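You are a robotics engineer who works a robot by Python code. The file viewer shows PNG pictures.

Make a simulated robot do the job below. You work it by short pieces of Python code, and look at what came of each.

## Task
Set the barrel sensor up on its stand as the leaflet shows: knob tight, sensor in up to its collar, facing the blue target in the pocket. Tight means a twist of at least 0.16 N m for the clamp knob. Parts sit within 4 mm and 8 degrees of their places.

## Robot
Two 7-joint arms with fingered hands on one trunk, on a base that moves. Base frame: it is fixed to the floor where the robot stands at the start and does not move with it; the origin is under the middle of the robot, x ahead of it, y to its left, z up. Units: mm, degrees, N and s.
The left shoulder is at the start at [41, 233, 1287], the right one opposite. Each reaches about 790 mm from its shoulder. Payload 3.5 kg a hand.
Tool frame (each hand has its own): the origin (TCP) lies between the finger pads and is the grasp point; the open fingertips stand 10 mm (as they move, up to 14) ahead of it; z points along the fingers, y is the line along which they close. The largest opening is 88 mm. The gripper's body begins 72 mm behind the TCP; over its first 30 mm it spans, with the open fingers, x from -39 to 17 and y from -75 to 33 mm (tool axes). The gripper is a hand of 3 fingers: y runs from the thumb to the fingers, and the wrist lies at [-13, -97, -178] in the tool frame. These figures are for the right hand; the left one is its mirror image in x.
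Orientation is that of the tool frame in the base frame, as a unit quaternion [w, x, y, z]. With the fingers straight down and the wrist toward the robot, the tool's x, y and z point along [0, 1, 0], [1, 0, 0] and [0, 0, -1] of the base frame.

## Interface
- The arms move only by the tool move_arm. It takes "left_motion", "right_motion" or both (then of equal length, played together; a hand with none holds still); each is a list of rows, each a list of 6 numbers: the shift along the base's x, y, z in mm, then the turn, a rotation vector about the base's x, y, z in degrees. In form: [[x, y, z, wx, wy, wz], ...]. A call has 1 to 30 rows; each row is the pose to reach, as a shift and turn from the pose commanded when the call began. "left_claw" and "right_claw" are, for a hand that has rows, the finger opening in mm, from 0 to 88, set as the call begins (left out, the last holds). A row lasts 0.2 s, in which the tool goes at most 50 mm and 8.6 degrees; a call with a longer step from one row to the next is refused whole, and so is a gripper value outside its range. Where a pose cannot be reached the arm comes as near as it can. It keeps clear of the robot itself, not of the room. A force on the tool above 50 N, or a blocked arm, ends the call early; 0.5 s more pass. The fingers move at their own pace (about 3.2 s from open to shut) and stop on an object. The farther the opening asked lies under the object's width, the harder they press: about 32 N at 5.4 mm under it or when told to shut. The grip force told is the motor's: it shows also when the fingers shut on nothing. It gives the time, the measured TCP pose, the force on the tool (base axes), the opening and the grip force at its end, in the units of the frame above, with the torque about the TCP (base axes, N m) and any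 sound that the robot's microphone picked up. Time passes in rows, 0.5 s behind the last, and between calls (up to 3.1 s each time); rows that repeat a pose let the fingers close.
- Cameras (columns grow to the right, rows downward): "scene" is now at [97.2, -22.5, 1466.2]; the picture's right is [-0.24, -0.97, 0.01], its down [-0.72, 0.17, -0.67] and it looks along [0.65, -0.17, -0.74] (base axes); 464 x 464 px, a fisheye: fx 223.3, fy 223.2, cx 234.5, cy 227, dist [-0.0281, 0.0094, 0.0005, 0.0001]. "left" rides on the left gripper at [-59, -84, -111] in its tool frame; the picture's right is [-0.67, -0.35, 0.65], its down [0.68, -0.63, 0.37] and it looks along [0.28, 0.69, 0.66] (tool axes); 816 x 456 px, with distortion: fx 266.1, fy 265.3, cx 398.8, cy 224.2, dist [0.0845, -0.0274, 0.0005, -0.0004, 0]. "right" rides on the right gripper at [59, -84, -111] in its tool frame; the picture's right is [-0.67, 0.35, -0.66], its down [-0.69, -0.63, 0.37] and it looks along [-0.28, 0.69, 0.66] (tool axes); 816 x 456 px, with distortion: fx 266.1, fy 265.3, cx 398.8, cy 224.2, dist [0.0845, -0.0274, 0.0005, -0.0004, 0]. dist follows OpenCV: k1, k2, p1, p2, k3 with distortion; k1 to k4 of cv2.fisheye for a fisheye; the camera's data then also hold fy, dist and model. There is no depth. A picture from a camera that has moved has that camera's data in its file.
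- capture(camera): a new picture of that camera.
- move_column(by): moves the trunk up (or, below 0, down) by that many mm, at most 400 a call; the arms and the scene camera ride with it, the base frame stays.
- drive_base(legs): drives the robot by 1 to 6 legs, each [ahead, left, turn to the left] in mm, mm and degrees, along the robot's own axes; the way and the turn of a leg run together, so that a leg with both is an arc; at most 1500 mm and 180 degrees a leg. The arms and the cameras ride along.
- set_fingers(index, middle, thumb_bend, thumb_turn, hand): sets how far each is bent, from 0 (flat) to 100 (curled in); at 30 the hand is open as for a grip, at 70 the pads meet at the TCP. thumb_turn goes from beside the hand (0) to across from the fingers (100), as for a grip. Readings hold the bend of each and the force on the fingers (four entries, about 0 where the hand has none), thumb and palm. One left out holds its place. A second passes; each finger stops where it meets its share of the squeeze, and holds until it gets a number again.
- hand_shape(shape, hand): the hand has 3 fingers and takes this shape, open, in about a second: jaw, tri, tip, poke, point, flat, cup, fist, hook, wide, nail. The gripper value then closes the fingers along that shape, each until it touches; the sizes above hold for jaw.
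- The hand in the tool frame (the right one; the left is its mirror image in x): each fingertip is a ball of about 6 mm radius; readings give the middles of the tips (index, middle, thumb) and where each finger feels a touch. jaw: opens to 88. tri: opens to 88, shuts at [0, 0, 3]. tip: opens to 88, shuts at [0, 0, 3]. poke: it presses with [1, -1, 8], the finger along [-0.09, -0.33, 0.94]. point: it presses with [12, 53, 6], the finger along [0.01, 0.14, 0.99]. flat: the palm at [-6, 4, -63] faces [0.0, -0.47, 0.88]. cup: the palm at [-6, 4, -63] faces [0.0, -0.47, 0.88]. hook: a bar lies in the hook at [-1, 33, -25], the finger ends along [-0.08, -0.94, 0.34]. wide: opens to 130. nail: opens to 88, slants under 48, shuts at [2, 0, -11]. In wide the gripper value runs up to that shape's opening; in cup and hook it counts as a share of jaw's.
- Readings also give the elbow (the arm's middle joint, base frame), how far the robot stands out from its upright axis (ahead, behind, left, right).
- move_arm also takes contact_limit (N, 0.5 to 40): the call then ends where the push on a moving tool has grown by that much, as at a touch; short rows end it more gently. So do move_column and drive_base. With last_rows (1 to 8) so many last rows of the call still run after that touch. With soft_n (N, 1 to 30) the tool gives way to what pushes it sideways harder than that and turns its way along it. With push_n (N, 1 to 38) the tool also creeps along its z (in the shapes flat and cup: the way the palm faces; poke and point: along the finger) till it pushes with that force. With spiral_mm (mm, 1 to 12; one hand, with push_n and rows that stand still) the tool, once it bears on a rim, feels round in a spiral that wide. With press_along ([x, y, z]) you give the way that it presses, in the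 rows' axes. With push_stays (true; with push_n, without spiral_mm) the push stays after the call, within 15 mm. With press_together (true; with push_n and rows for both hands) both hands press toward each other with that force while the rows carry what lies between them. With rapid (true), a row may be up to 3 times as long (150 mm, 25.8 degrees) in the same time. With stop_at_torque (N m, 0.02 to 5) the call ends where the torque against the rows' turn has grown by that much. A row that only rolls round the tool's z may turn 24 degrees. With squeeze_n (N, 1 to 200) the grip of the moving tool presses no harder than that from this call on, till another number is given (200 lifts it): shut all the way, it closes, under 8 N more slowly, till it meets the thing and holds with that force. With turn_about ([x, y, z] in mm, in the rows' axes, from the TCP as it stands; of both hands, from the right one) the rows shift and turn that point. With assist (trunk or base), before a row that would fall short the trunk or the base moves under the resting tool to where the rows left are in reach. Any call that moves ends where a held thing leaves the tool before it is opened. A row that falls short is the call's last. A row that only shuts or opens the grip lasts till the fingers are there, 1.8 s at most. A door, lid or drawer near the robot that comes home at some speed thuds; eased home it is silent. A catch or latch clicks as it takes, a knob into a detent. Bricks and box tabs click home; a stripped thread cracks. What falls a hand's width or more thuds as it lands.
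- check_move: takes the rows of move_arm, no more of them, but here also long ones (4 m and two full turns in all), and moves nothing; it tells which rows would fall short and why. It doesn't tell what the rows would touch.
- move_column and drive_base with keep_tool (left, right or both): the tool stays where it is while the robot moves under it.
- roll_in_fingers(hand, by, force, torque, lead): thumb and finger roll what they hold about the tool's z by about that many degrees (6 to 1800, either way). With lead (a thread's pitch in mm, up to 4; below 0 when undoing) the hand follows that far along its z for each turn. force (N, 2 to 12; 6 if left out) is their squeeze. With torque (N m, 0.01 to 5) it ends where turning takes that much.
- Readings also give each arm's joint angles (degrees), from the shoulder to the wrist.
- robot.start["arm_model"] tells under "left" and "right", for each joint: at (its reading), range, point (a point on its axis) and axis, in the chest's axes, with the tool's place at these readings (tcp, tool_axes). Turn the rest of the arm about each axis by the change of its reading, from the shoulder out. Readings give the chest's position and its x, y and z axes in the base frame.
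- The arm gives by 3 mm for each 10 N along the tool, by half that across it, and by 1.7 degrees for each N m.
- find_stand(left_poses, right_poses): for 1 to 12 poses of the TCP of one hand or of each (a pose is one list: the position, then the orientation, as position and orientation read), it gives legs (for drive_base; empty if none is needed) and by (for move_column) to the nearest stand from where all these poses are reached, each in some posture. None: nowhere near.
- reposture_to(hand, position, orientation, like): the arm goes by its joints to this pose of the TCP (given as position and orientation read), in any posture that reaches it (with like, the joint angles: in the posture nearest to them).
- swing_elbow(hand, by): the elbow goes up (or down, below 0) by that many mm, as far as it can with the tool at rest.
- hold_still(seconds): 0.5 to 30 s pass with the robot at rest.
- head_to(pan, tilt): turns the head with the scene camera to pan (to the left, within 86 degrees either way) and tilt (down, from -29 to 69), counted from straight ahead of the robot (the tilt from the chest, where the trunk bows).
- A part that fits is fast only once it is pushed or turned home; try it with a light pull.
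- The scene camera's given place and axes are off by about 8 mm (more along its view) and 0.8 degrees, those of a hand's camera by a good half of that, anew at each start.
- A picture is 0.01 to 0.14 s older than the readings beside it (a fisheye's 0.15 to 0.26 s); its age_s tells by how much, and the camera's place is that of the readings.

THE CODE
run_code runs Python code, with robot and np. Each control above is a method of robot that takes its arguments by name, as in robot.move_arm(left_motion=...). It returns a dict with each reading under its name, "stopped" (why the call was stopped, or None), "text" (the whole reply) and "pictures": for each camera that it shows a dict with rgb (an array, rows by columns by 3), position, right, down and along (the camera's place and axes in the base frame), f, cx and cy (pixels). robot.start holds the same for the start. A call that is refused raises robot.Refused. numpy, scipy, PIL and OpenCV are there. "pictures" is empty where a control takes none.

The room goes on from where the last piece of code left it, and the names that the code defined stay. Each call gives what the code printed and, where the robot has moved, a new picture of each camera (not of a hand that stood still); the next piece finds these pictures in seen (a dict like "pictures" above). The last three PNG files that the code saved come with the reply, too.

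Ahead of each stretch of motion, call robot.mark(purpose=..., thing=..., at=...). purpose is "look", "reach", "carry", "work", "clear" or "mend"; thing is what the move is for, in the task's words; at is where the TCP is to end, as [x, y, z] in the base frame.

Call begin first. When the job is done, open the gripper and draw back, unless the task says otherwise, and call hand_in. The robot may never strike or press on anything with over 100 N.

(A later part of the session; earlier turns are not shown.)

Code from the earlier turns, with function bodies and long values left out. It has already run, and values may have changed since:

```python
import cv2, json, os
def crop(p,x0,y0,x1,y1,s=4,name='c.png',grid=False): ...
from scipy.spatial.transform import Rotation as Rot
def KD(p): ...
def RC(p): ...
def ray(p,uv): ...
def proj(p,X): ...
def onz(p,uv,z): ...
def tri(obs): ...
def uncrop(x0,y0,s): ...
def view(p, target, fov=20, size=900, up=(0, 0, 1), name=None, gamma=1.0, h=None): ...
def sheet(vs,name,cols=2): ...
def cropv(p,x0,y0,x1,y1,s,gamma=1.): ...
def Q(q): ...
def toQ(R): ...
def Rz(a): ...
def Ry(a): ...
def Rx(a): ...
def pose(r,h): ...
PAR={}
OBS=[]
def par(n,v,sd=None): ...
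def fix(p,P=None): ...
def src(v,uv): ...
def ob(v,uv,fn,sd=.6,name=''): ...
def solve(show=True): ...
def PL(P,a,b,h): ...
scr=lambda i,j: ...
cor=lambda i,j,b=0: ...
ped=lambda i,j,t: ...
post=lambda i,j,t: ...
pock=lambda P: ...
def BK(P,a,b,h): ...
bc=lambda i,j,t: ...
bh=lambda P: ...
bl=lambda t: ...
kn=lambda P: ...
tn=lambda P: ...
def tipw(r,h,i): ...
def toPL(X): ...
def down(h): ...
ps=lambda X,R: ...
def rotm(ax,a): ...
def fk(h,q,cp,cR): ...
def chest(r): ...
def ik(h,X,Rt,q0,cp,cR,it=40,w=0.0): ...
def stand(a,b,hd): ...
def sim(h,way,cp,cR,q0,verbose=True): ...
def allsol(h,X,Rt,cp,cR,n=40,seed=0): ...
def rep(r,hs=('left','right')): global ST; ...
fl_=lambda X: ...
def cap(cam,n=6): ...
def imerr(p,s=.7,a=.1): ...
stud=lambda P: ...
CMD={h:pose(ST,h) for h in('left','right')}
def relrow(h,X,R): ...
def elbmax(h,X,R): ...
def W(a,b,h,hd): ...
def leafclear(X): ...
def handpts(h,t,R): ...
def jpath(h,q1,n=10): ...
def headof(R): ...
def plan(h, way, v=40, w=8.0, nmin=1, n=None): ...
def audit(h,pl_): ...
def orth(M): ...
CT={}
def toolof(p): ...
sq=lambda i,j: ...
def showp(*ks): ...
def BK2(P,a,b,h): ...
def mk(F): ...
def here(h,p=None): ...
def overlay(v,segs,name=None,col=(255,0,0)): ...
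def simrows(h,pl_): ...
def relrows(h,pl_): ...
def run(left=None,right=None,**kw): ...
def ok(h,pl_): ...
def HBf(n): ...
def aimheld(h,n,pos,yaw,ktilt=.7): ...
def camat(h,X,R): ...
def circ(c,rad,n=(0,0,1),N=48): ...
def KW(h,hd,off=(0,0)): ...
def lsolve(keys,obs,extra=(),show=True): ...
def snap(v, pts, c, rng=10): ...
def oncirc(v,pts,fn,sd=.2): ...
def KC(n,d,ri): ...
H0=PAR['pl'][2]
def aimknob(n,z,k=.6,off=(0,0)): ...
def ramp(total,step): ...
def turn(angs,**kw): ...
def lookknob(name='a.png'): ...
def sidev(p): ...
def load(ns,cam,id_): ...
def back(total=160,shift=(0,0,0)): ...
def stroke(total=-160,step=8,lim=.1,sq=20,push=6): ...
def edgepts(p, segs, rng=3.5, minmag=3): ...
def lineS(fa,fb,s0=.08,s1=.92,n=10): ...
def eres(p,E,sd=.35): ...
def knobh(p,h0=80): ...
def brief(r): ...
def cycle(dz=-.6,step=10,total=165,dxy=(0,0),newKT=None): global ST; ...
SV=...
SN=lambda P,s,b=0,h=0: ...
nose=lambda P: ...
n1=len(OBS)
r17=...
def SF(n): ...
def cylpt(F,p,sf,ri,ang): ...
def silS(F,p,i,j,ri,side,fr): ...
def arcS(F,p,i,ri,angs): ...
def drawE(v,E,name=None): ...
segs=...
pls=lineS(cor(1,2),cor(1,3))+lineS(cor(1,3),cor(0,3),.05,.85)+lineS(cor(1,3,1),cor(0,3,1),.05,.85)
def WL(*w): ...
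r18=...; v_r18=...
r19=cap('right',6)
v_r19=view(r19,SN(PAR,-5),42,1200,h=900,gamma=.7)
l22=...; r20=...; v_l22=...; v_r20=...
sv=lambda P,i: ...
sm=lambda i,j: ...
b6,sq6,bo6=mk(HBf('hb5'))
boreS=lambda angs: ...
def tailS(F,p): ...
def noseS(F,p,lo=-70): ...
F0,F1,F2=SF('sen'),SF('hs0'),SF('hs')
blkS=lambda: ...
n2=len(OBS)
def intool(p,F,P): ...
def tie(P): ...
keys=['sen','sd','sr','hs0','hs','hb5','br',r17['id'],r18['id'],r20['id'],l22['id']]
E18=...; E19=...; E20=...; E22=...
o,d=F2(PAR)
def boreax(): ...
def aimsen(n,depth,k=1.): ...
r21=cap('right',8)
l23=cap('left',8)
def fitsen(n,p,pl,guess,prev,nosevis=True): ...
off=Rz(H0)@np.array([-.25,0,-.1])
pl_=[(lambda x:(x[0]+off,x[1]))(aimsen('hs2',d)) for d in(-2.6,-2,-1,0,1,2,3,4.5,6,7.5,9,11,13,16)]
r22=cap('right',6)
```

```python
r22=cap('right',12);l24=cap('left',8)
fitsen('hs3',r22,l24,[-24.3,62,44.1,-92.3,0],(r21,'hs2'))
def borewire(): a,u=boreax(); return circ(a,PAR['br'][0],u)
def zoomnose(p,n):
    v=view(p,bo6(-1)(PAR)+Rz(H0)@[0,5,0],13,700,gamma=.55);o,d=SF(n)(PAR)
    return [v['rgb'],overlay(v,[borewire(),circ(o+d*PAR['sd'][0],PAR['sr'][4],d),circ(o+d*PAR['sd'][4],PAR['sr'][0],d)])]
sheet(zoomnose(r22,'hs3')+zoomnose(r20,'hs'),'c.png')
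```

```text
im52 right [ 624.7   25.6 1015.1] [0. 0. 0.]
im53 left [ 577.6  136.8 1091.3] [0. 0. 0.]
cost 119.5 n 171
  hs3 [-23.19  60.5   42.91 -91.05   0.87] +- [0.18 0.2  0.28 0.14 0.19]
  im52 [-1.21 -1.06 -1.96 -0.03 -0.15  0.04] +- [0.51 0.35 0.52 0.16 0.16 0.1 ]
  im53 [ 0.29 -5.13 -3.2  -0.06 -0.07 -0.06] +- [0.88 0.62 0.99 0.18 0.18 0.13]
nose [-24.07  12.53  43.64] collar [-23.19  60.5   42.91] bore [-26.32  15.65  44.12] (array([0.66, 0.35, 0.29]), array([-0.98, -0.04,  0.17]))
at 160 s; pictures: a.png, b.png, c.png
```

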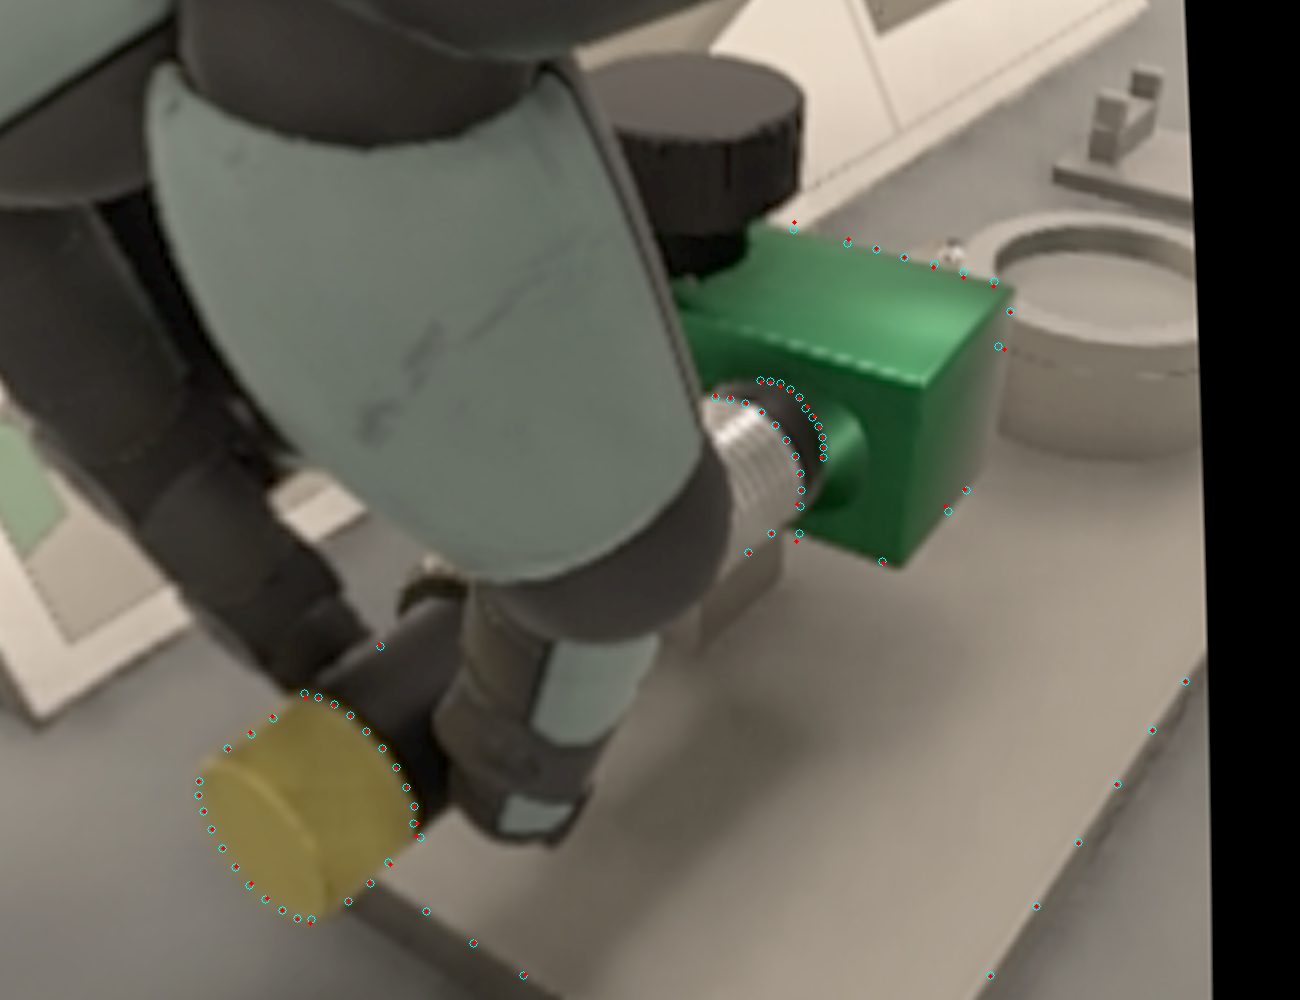

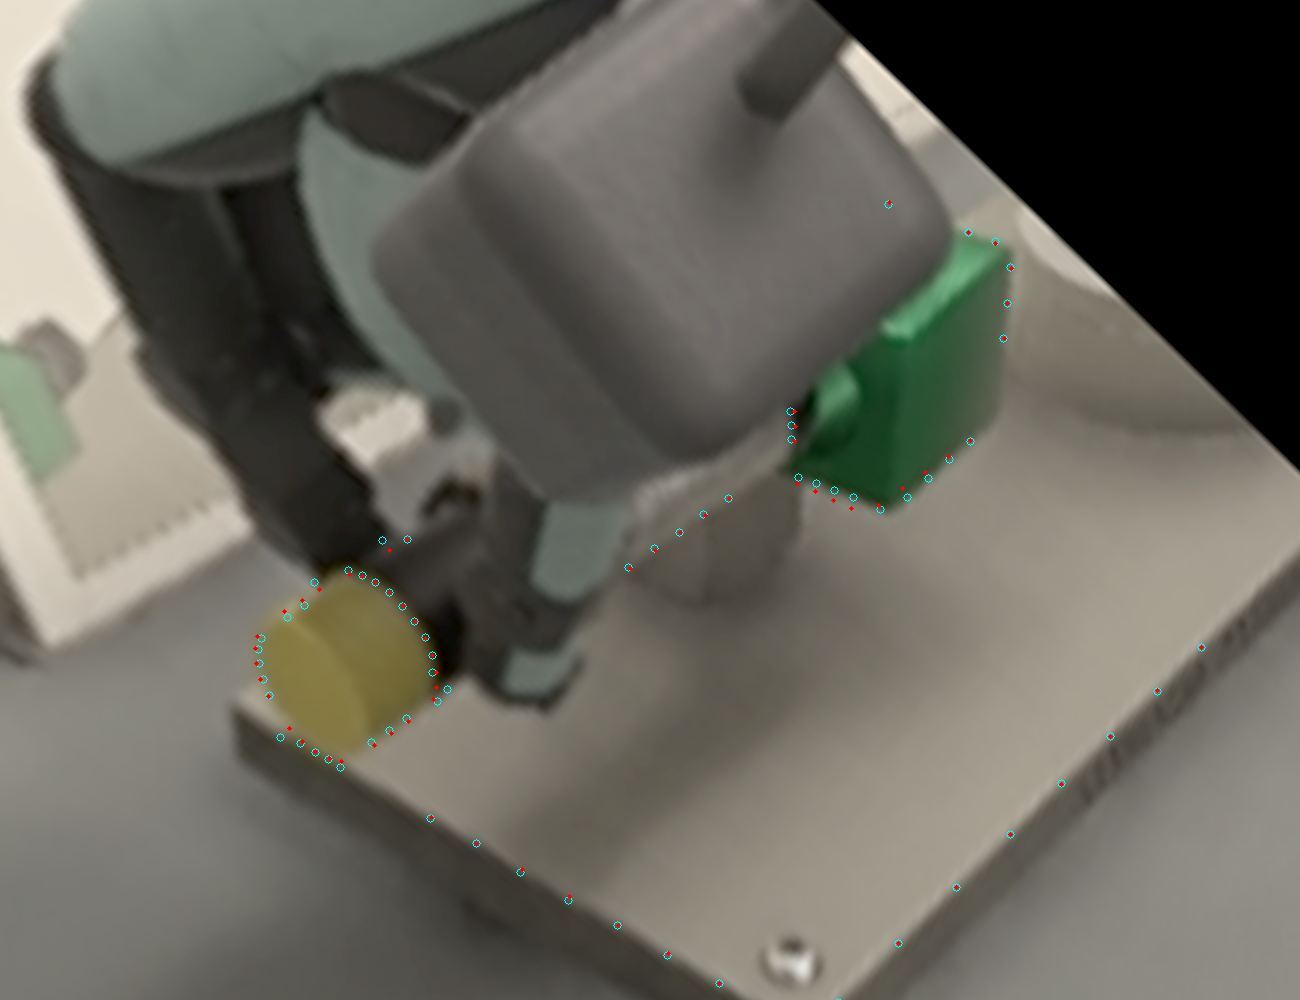

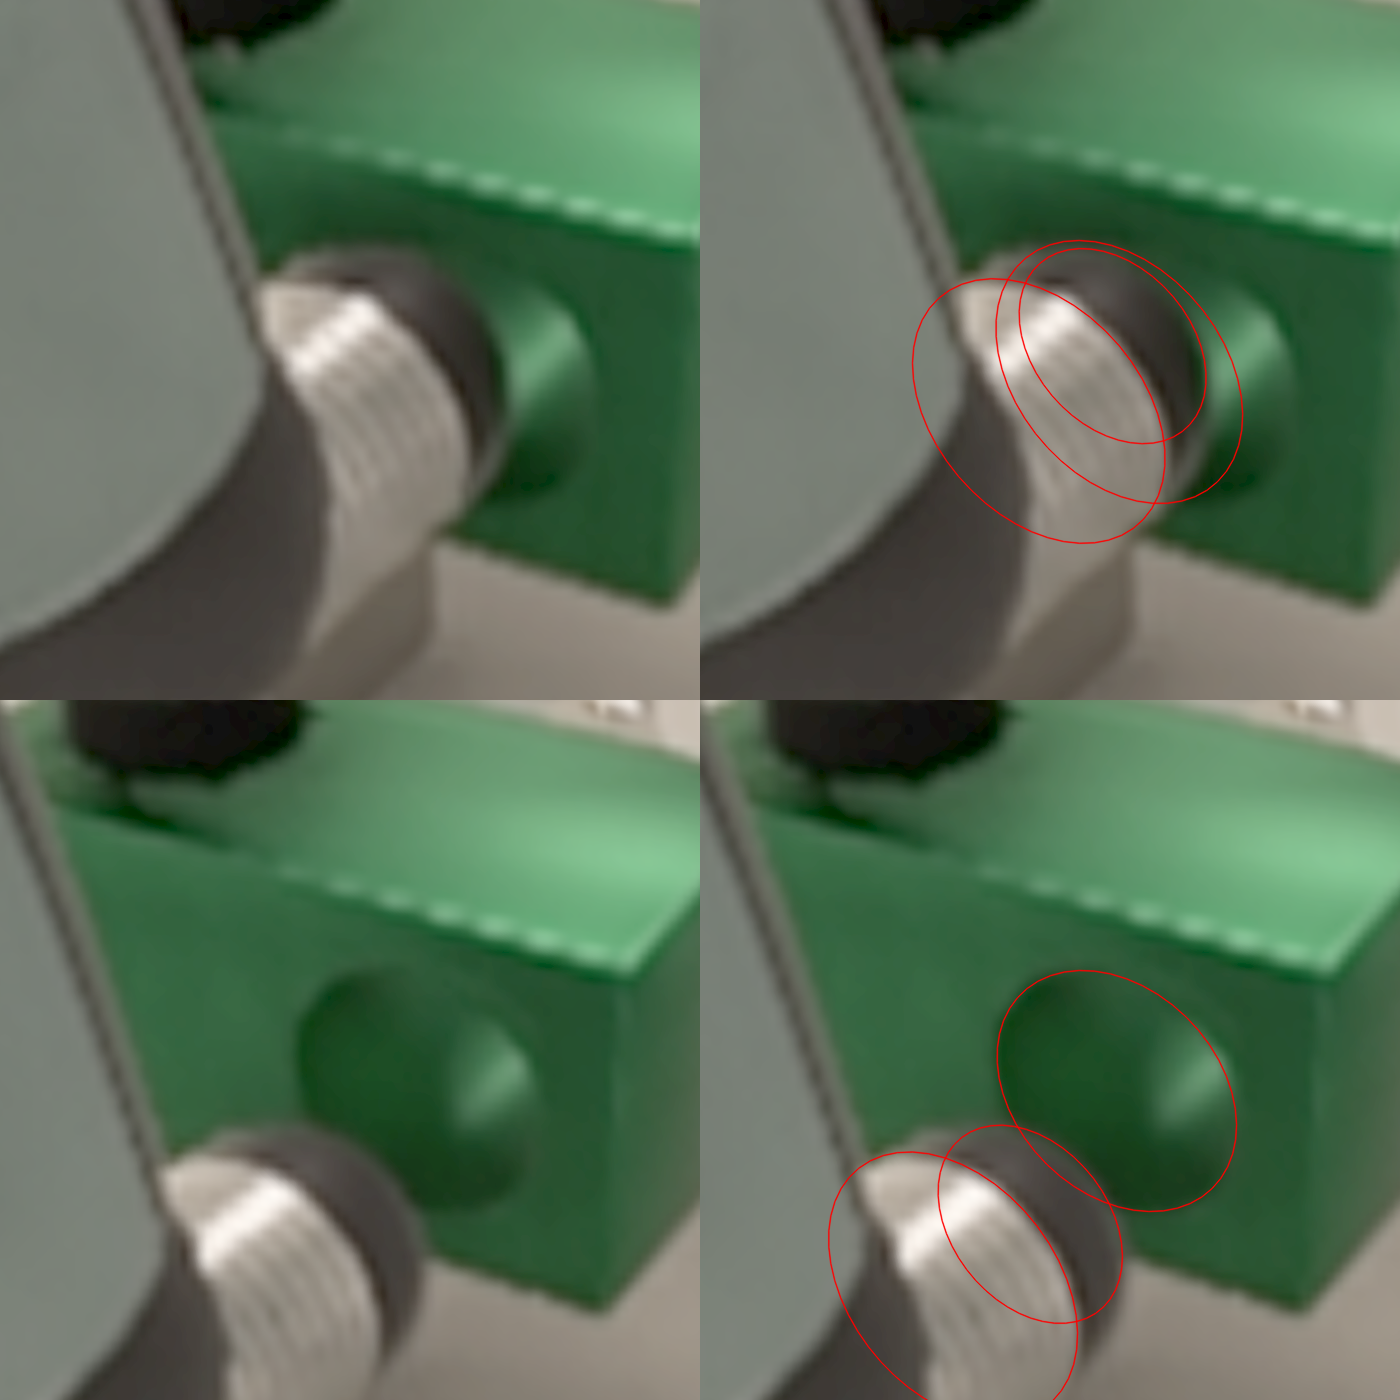

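```python
par('hb6',PAR['hb5']+[0,0,0,0,0,5],[.7,.7,.3,.5,.5,5]);b7,sq7,bo7=mk(HBf('hb6'))
def blockS(n,angs):
    b,_,_=mk(HBf(n))
    return lineS(b(1,-1,0),b(1,1,0),.1,.8,5)+lineS(b(1,1,1),b(-1,1,1),.05,.6,8)+lineS(b(1,-1,0),b(-1,-1,0),.04,.2,4)+lineS(b(1,1,0),b(1,1,1),.5,.9,3)+[tuple((lambda P,a=np.radians(g):HBf(n)(P,P['bore'][0]+P['br'][0]*np.cos(a),-P['bd'][2],P['bore'][1]+P['br'][0]*np.sin(a))) for g in(a,a+1)) for a in angs]
plS=lineS(cor(1,2),cor(0,2),.05,.45,8)+lineS(cor(1,2),cor(1,3),.03,.45,8)
par('ktop',[79.5,0,0],[2,.5,.5]);par('pkr',[27.5,21.5],2)
def ringS(fc,fr,angs): return [tuple((lambda P,a=np.radians(g):fc(P)+Rz(P['pl'][2])@np.array([np.cos(a),np.sin(a),0])*fr(P)) for g in(a,a+1)) for a in angs]
fixS=plS+ringS(lambda P:PL(P,P['ktop'][1],P['ktop'][2],P['ktop'][0]),lambda P:15,np.arange(-140,-50,12))+ringS(pock,lambda P:P['pkr'][1],np.arange(-70,20,12))
for rng in(3,2): lsolve(['ktop','pkr'],[],[eres(r20,edgepts(r20,fixS,rng)),eres(r21,edgepts(r21,fixS,rng))],rng==2)
def fit2(n,nb,p,prev,nosevis=True,angs=np.arange(-50,51,12)):
    Fn=SF(n)
    def tie2(P):
        a,da,_,_=intool(prev[0],SF(prev[1]),P);b,db,_,_=intool(p,Fn,P);return np.r_[(a-b)/[.6,.25,.3],(da-db)[1:]/.03]
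    for rng in(5,3): lsolve([p['id']],[],[eres(p,edgepts(p,fixS,rng))],False)
    for rng in(3.5,2.5,2):
        Ea=edgepts(p,tailS(Fn,p)+(noseS(Fn,p,-60)+silS(Fn,p,4,0,0,1,[.55,.65,.75]) if nosevis else [])+blockS(nb,angs),rng)+edgepts(p,fixS,2)
        lsolve([n,nb,p['id']],[],[eres(p,Ea),tie2],rng==2)
    o,d=Fn(PAR);bo=mk(HBf(nb))[2];print('nose',toPL(o+d*PAR['sd'][0]),'collar',toPL(o),'bore',toPL(bo(-1)(PAR)),intool(p,Fn,PAR)[:2],toPL(intool(p,Fn,PAR)[2]))
    drawE(view(p,(o+bo(-1)(PAR))/2,46,1300,h=1000,gamma=.65),Ea,'a.png')
fit2('hs3','hb6',r22,(r21,'hs2'))
def unwrap(p,a0=70,a1=200):
    A,Hh=np.meshgrid(np.radians(np.linspace(a0,a1,1300)),np.linspace(PAR['ktop'][0]+2,PAR['ktop'][0]-14,160))
    X=PL(PAR,PAR['ktop'][1],PAR['ktop'][2],0)+np.stack([15*np.cos(A),15*np.sin(A),Hh],-1)@Rz(H0).T
    m=proj(fix(p),X).astype(np.float32);im=cv2.remap(p['rgb'],m[...,0],m[...,1],cv2.INTER_CUBIC);return np.clip(im.astype(float)*6,0,255).astype(np.uint8)
sheet([unwrap(r20),unwrap(r21),unwrap(r22)],'b.png',1)
```

```text
cost 25.6 n 68
  ktop [80.38  0.17  0.04] +- [0.19 0.28 0.44]
  pkr [27.5  21.11] +- [2.   0.18]
cost 40.6 n 133
  hs3 [-23.75  61.69  45.04 -90.97   0.75] +- [0.18 0.21 0.28 0.15 0.16]
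  hb6 [  0.06   0.46  31.27   0.22   0.03 184.05] +- [0.23 0.48 0.24 0.38 0.37 0.38]
  im52 [-1.51 -0.12  0.54  0.11 -0.1   0.2 ] +- [0.5  0.21 0.53 0.12 0.15 0.1 ]
nose [-24.57  13.72  45.67] collar [-23.75  61.69  45.04] bore [-28.08  13.21  44.45] (array([0.65, 0.36, 0.33]), array([-0.98, -0.05,  0.17])) [-23.83  76.1   45.29]
at 160 s; pictures: a.png, b.png
```

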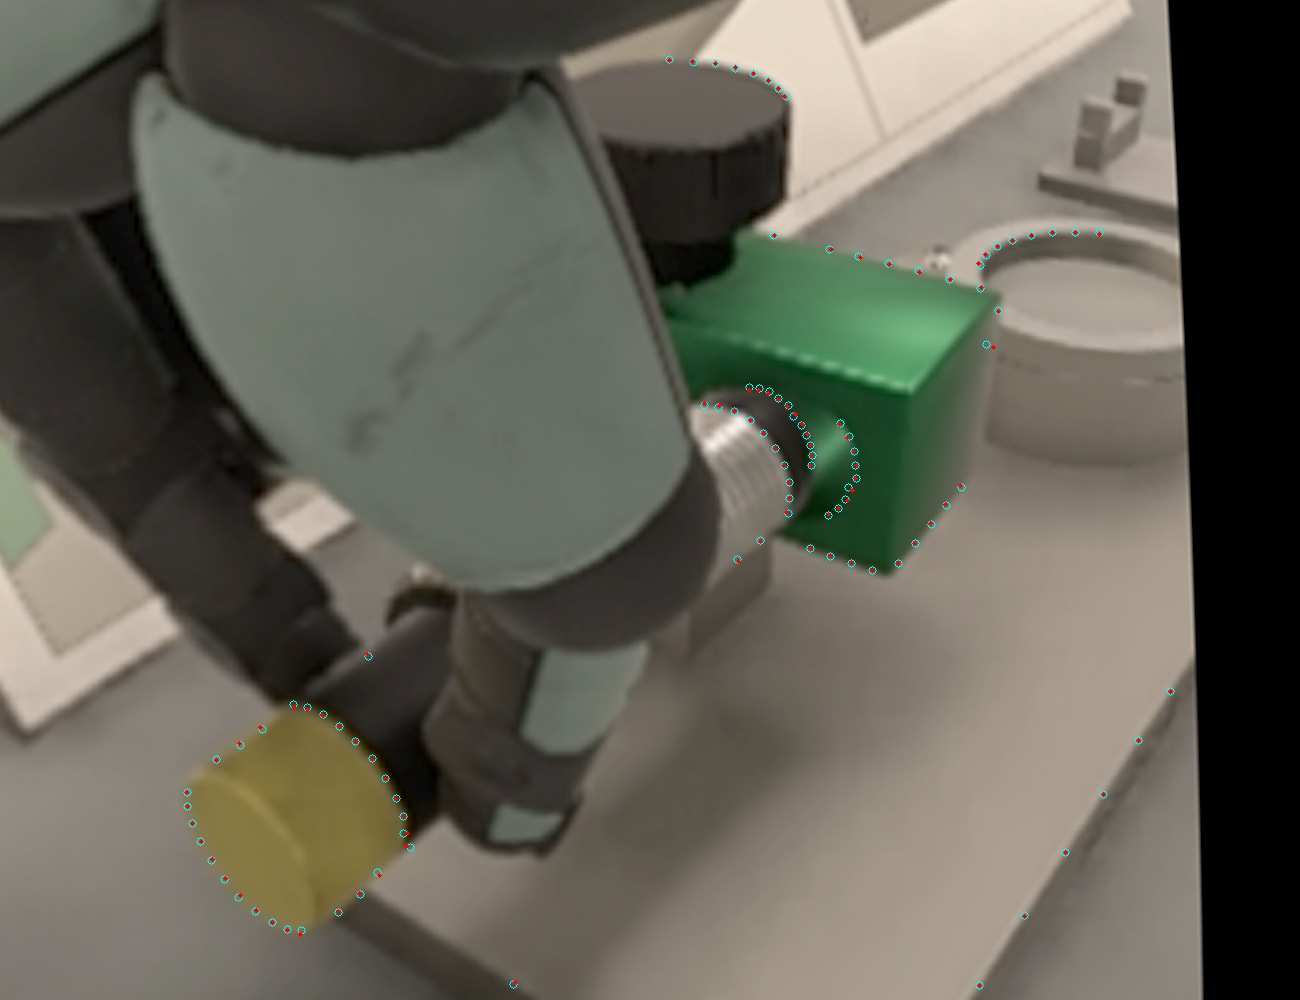

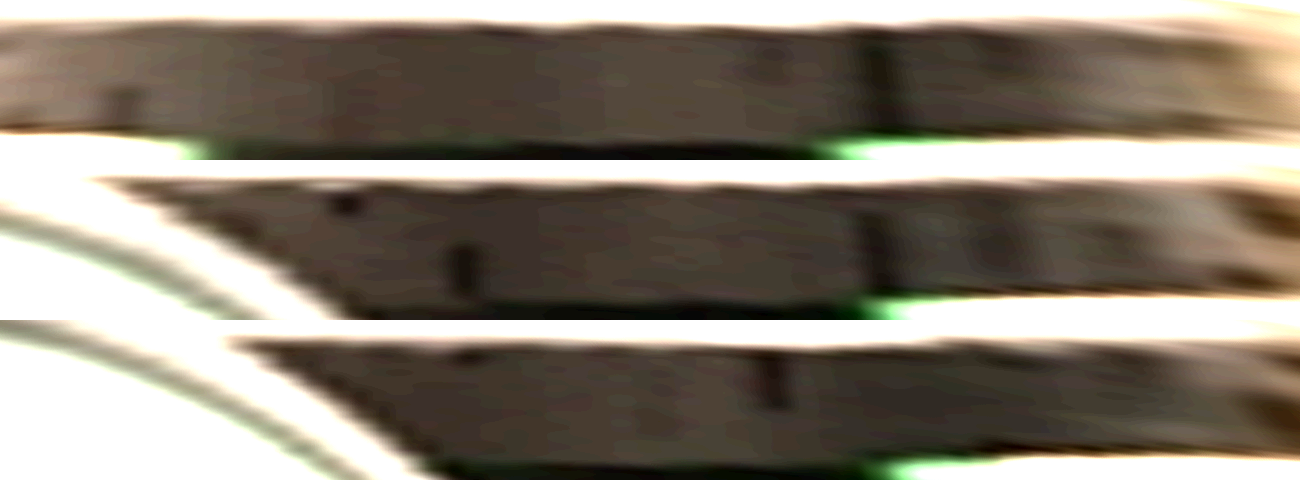

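```python
BN='hb6'
def boreax():
    bo=mk(HBf(BN))[2];a,b=bo(-1)(PAR),bo(1)(PAR);d=b-a;d[2]=0;return a,d/np.linalg.norm(d)
robot.mark(purpose='mend',thing='barrel sensor',at=fl_(aimsen('hs3',-3)[0]))
t,R=CMD['right'];a,u=boreax()
pl_=[(t-u*2.5,R)]+plan('right',[aimsen('hs3',-3,.9)],n=3)[1:]; pl_+=pl_[-1:]*3
r=run(right=pl_)
r23=cap('right',10);imerr(r23,1.5,.25)
par('hs4',[-31.5,64,44.4,-86.5,0],4);par('hb7',PAR['hb6'],[.5,.5,.2,.3,.3,3])
fit2('hs4','hb7',r23,(r22,'hs3'),angs=np.arange(-30,91,12))
```

```text
miss right [-0.45  1.29 -1.83] [ 0.38 -0.03  0.01]
t 161.1 stopped None
  * left_mean force [-0.17, -0.01, 0.03]
  * right_mean force [0.21, -0.25, -0.53]
  * right_touch [[1.1, 7.3, 2.3], None, [-9.7, -7.5, 0.1]]
  * right joints allow a turn about the tool's z of [10.0, -100.0]
right [669.4 -68.4 915. ] PL [-33.29  80.24  43.45] hd 6.19 z [-2.95 -9.4 ] F [0.4, -0.8, -0.8] T [-0.03, -0.02, -0.03] open 10.4 30.1
   q [79.9, -7.2, -87.3, 56.6, 69.9, -95.8, 117.0] elb [-171. -188.  309.] tips [[1.1, 8.7, 1.6], [-7.3, -1.7, -49.9], [-11.0, -10.2, 0.1]] ff [30.8, 0.0, 0.0, 0.1, 30.5, 0.0]
im54 right [ 608.1   25.4 1014. ] [0. 0. 0.]
cost 55.3 n 101
  hs4 [-29.44  61.84  44.07 -85.05  -2.28] +- [0.51 0.47 0.58 0.33 0.37]
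  hb7 [  0.     0.68  31.27   0.44   0.07 184.  ] +- [0.2  0.32 0.16 0.24 0.25 0.32]
  im54 [-0.76  0.14  1.01  0.03 -0.05  0.09] +- [0.47 0.22 0.54 0.11 0.15 0.1 ]
nose [-25.3   14.08  42.17] collar [-29.44  61.84  44.07] bore [-28.12  13.41  44.53] (array([-2.76,  2.01, -0.66]), array([-0.98, -0.02,  0.21])) [-33.02  79.14  43.56]
at 161 s; pictures: scene, right, a.png
```

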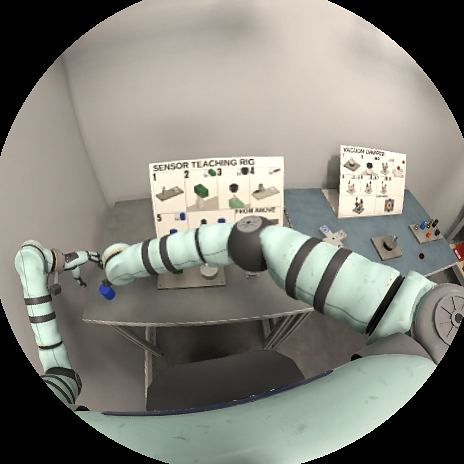

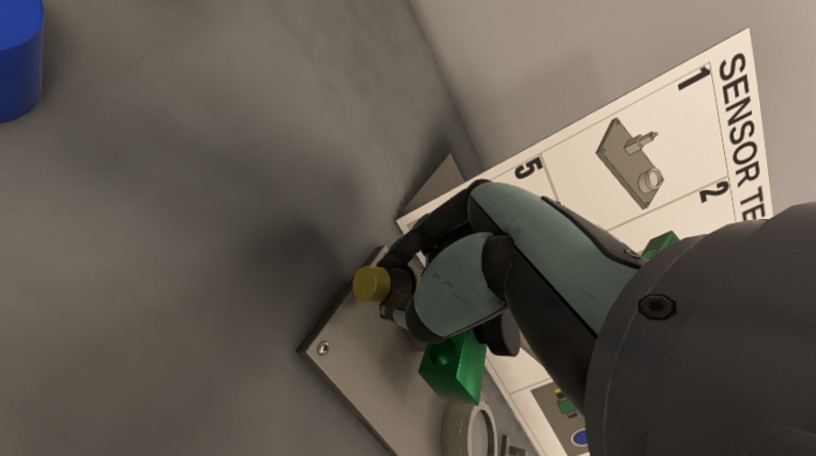

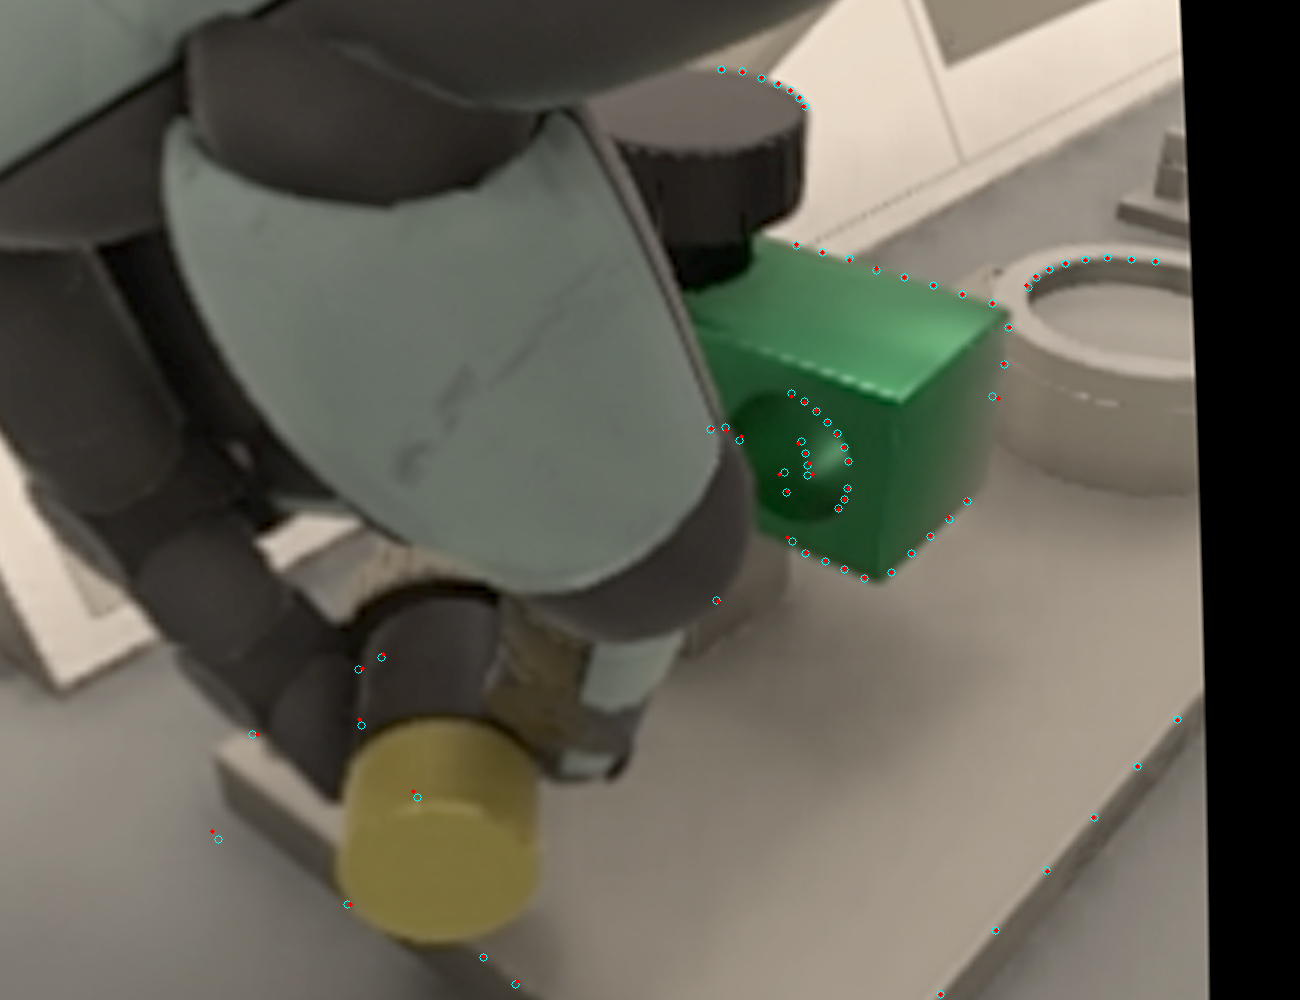

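```python
t,R=CMD['right']
r=run(right=[(t-u*d,R) for d in(3,6,8,8,8,8)],squeeze_n=13,right_claw=0)
r24=cap('right',10);l25=cap('left',8)
v_r24=view(r24,PL(PAR,-25,55,40),48,1400,h=1100,gamma=.65,name='a.png')
v_l25=view(l25,PL(PAR,-22,55,40),34,1400,h=1100,gamma=.65,name='b.png')
```

```text
miss right [-0.99 -0.59 -1.43] [ 0.38 -0.03  0.01]
t 162.7 stopped None
  * left_mean force [0.15, 0.33, 0.08]
  * right_mean force [-0.12, 0.08, -0.76]
  * right_touch [[1.0, 8.1, 2.3], None, [5.5, -8.7, 2.2]]
  * right joints allow a turn about the tool's z of [10.0, -100.0]
right [671.1 -62.6 915.4] PL [-33.7   86.27  43.85] hd 6.19 z [-2.95 -9.4 ] F [-0.1, -1.3, -0.2] T [-0.03, -0.01, -0.02] open 13.7 12.5
   q [80.2, -8.9, -86.9, 54.1, 69.8, -95.2, 115.9] elb [-174. -177.  311.] tips [[0.5, 11.1, 3.8], [-7.3, -1.7, -49.9], [8.1, -11.8, 1.8]] ff [11.4, 0.1, 0.0, 0.0, 11.3, 0.0]
im55 right [ 609.9   31.8 1015.5] [0. 0. 0.]
im56 left [ 577.6  136.6 1091.3] [0. 0. 0.]
at 163 s; pictures: scene, right, a.png, b.png
```

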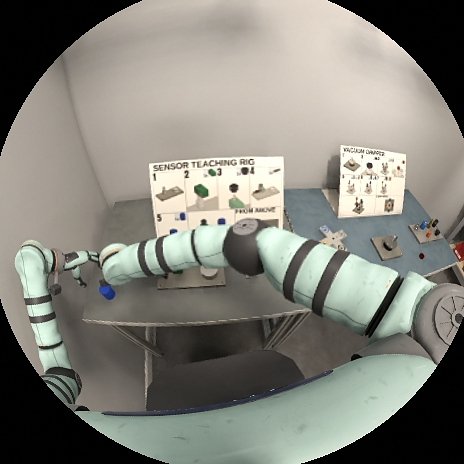

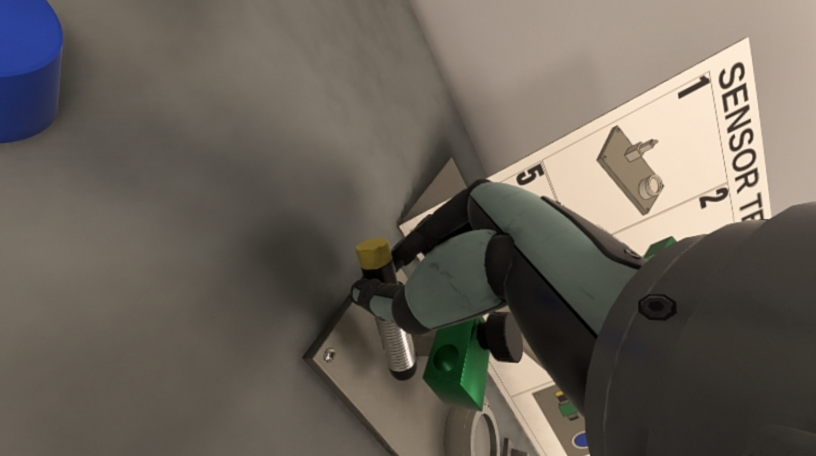

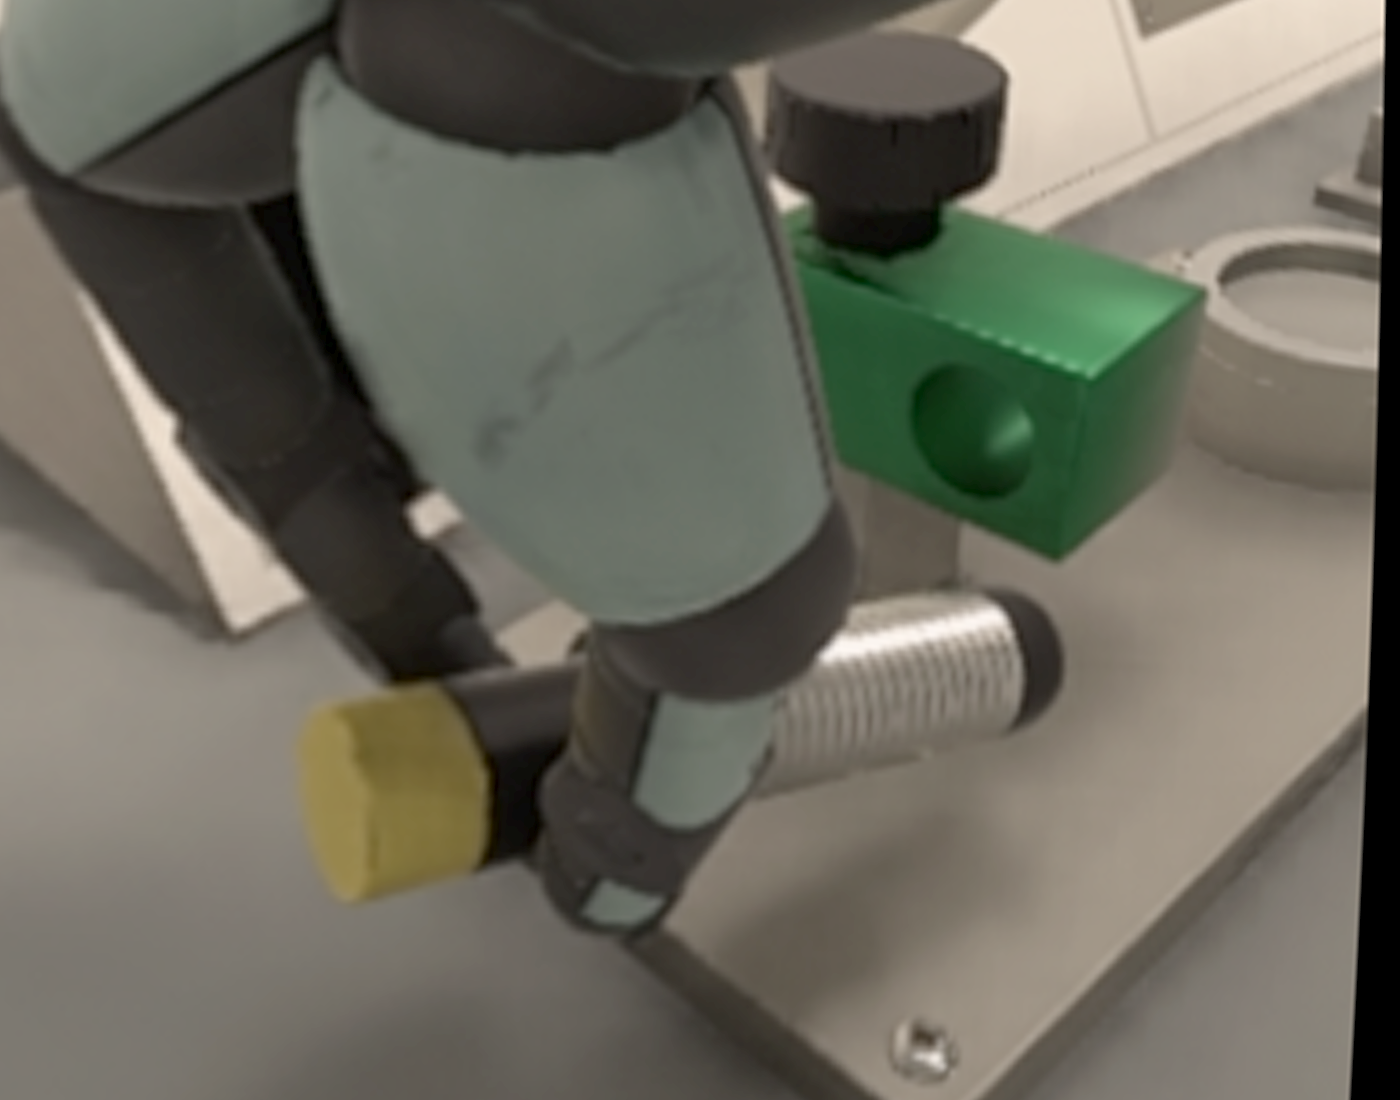

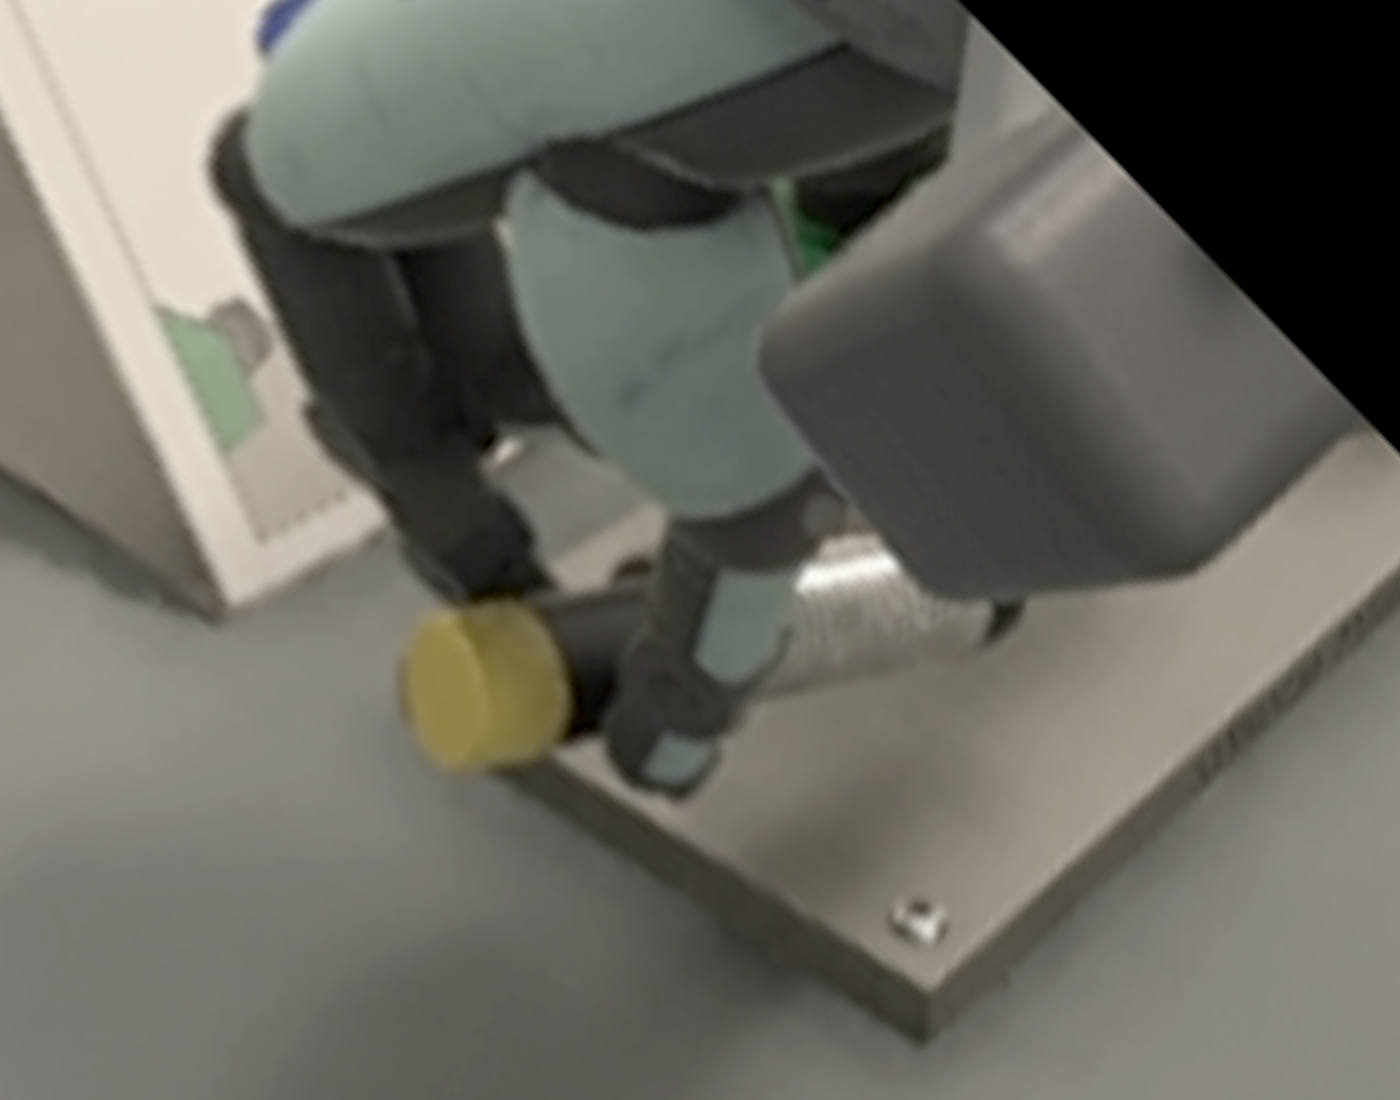

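```python
imerr(r24,1.5,.25);par('hs5',[-38,74,43,-105,-3],8);par('hb8',PAR['hb7'],[.3,.3,.2,.3,.3,1])
for rng in(5,3): lsolve([r24['id']],[],[eres(r24,edgepts(r24,fixS+blockS('hb8',np.arange(0,360,20)),rng))],False)
n3=len(OBS);F5=SF('hs5');ax=lambda F,s:(lambda P:F(P)[0]+F(P)[1]*s)
ob(v_r24,(333,803),ax(F5,-36),1);ob(v_r24,(985,664),ax(F5,39.3),1)
lsolve(['hs5'],OBS[n3:],[lambda P:(intool(r24,F5,P)[0]-[4,0,1])/[2,.7,1]]);del OBS[n3:]
def fit3(n,nb,p,prev=None,angs=np.arange(0,360,20),nose=2,barrel=np.arange(.3,.8,.07)):
    Fn=SF(n)
    def tie2(P):
        b,db,_,_=intool(p,Fn,P)
        if prev is None: return (b-[4,0,1])/[2,.7,1]
        a,da,_,_=intool(prev[0],SF(prev[1]),P);return np.r_[(a-b)/[.8,.3,.3],(da-db)[1:]/.05]
    for rng in(4,2.5,2):
        sg=tailS(Fn,p)+(arcS(Fn,p,0,4,np.arange(-50,51,12)) if nose>1 else [])+(arcS(Fn,p,5,0,np.arange(-70,71,14)) if nose else [])+silS(Fn,p,4,0,0,1,barrel)+silS(Fn,p,4,0,0,-1,[x for x in barrel if x>.5])
        Ea=edgepts(p,sg+blockS(nb,angs),rng)+edgepts(p,fixS,2)
        lsolve([n,nb,p['id']],[],[eres(p,Ea),tie2],rng==2)
    o,d=Fn(PAR);bo=mk(HBf(nb))[2];it=intool(p,Fn,PAR);print('nose',toPL(o+d*PAR['sd'][0]),'collar',toPL(o),'bore',toPL(bo(-1)(PAR)),it[0],np.degrees(it[1][1:]),toPL(it[2]))
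    drawE(view(p,(o+bo(-1)(PAR))/2,46,1300,h=1000,gamma=.65),Ea,'a.png')
fit3('hs5','hb8',r24)
print(r['right_bend'])
```

```text
cost 0.8 n 12
  hs5 [ -38.23   73.83   40.46 -107.03   -9.93] +- [0.51 0.6  0.65 0.93 0.94]
cost 55.0 n 149
  hs5 [ -38.19   74.42   40.81 -103.32  -12.75] +- [0.24 0.23 0.36 0.21 0.19]
  hb8 [ -0.04   0.75  31.33   0.47   0.17 183.91] +- [0.16 0.23 0.15 0.21 0.24 0.28]
  im55 [-0.8   0.02  0.73  0.04 -0.03  0.15] +- [0.49 0.22 0.53 0.11 0.15 0.1 ]
nose [-48.98  28.88  30.23] collar [-38.19  74.42  40.81] bore [-28.12  13.51  44.63] [ 2.95 -0.91 -0.03] [-18.59  21.61] [-33.59  85.86  44.6 ]
[66.0, 100.0, 64.0, 98.0]
at 163 s; pictures: a.png
```

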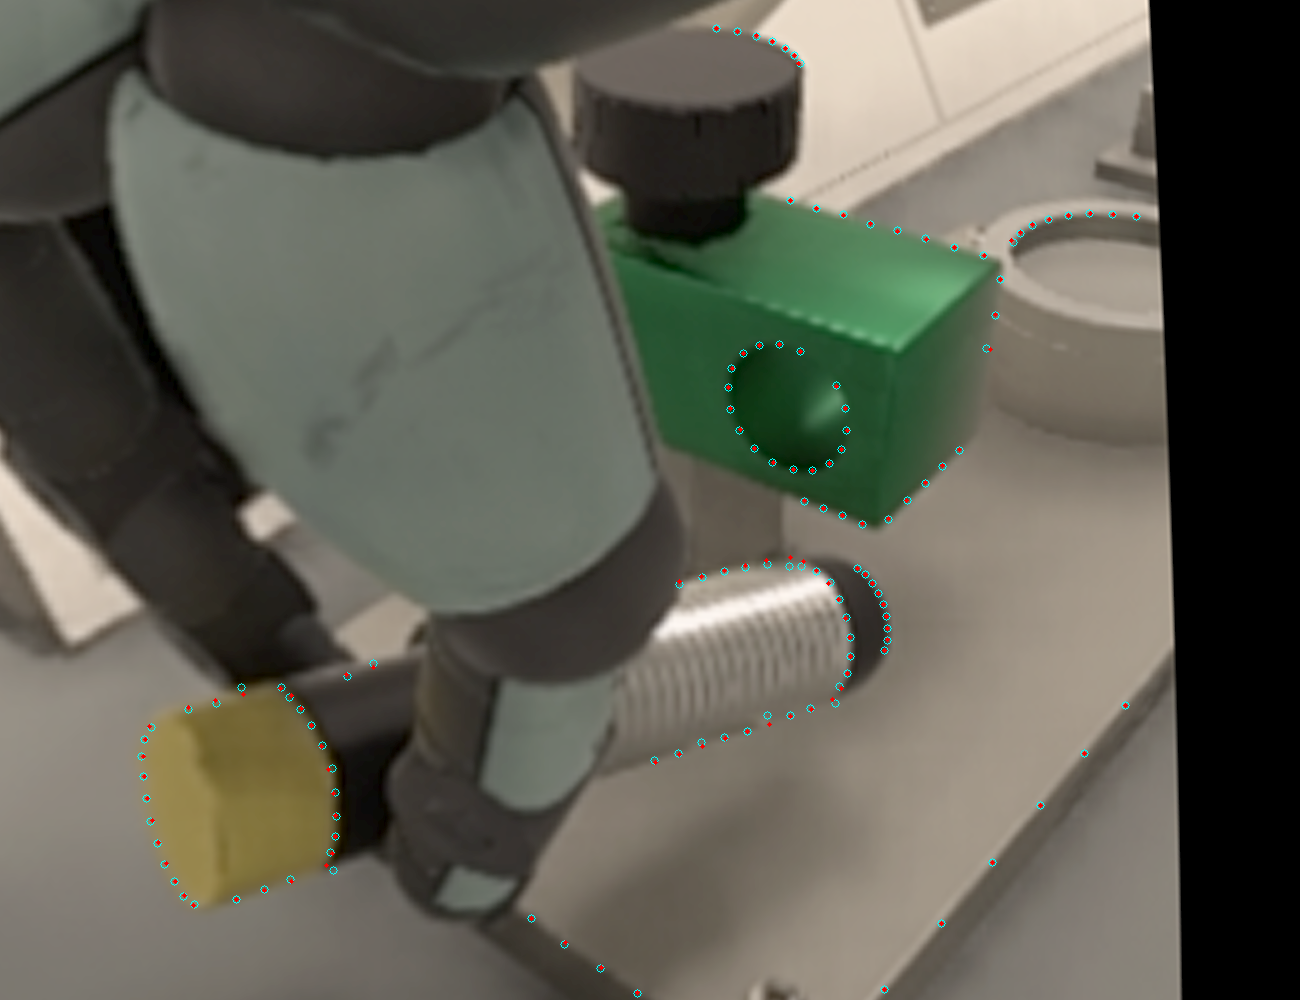

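```python
BN='hb8'
_,_,t,R=intool(r24,F5,PAR);CMD['right']=(t,orth(R))
pl_=plan('right',[aimsen('hs5',-7)],w=3.5);pl_+=pl_[-1:]*2
robot.mark(purpose='mend',thing='barrel sensor',at=fl_(pl_[-1][0]))
if ok('right',pl_+[aimsen('hs5',48)]):
    r=run(right=pl_)
    r25=cap('right',10);imerr(r25,1.5,.25)
    par('hs6',[-32,68,44.6,-86.1,0],6);par('hb9',PAR['hb8'],[.3,.3,.2,.3,.3,1])
    for rng in(5,3): lsolve([r25['id']],[],[eres(r25,edgepts(r25,fixS+blockS('hb9',[]),rng))],False)
    def carry(n,p,prev):
        def f(P):
            a,da,_,_=intool(prev[0],SF(prev[1]),P);b,db,_,_=intool(p,SF(n),P);return np.r_[(a-b)/.1,(da-db)/.002]
        lsolve([n],[],[f],False)
    carry('hs6',r25,(r24,'hs5'))
    fit3('hs6','hb9',r25,(r24,'hs5'),angs=np.arange(-30,100,15))
    sheet([cropv(r24,330,220,450,400,5,.6),cropv(r25,330,220,450,400,5,.6)],'b.png')
```

```text
miss right [ 0.88  0.26 -0.16] [-0.1   0.07 -0.15]
t 164.9 stopped None
  * left_mean force [0.05, 0.07, -0.17]
  * right_mean force [-0.27, 0.12, -0.81]
  * right_touch [[1.1, 7.5, 2.1], None, [0.0, -8.7, 1.9]]
  * right joints allow a turn about the tool's z of [0.0, -80.0]
right [673.2 -68.2 917.4] PL [-29.79  81.74  45.85] hd 22.34 z [ -1.88 -21.84] F [-0.1, 0.3, -0.6] T [0.02, -0.01, 0.0] open 13.2 12.9
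   q [81.6, -10.6, -89.3, 51.7, 69.2, -93.0, 95.7] elb [-176. -166.  314.] tips [[1.4, 11.2, 3.0], [-7.3, -1.7, -49.9], [0.7, -12.9, 1.9]] ff [11.5, 0.1, 0.0, 0.0, 11.5, 0.1]
im57 right [ 589.4   26.4 1001.4] [0. 0. 0.]
cost 55.6 n 93
  hs6 [-30.76  69.39  44.53 -89.15   0.28] +- [0.31 0.27 0.36 0.31 0.38]
  hb9 [ -0.16   0.82  31.34   0.36   0.09 183.92] +- [0.19 0.24 0.14 0.23 0.24 0.28]
  im57 [ 0.58 -0.82 -0.01 -0.08  0.14  0.06] +- [0.6  0.34 0.69 0.18 0.19 0.14]
nose [-30.05  21.42  44.76] collar [-30.76  69.39  44.53] bore [-28.26  13.6   44.59] [ 3.38  0.11 -0.15] [-20.89  21.13] [-29.83  81.43  45.61]
at 165 s; pictures: scene, right, a.png, b.png
```

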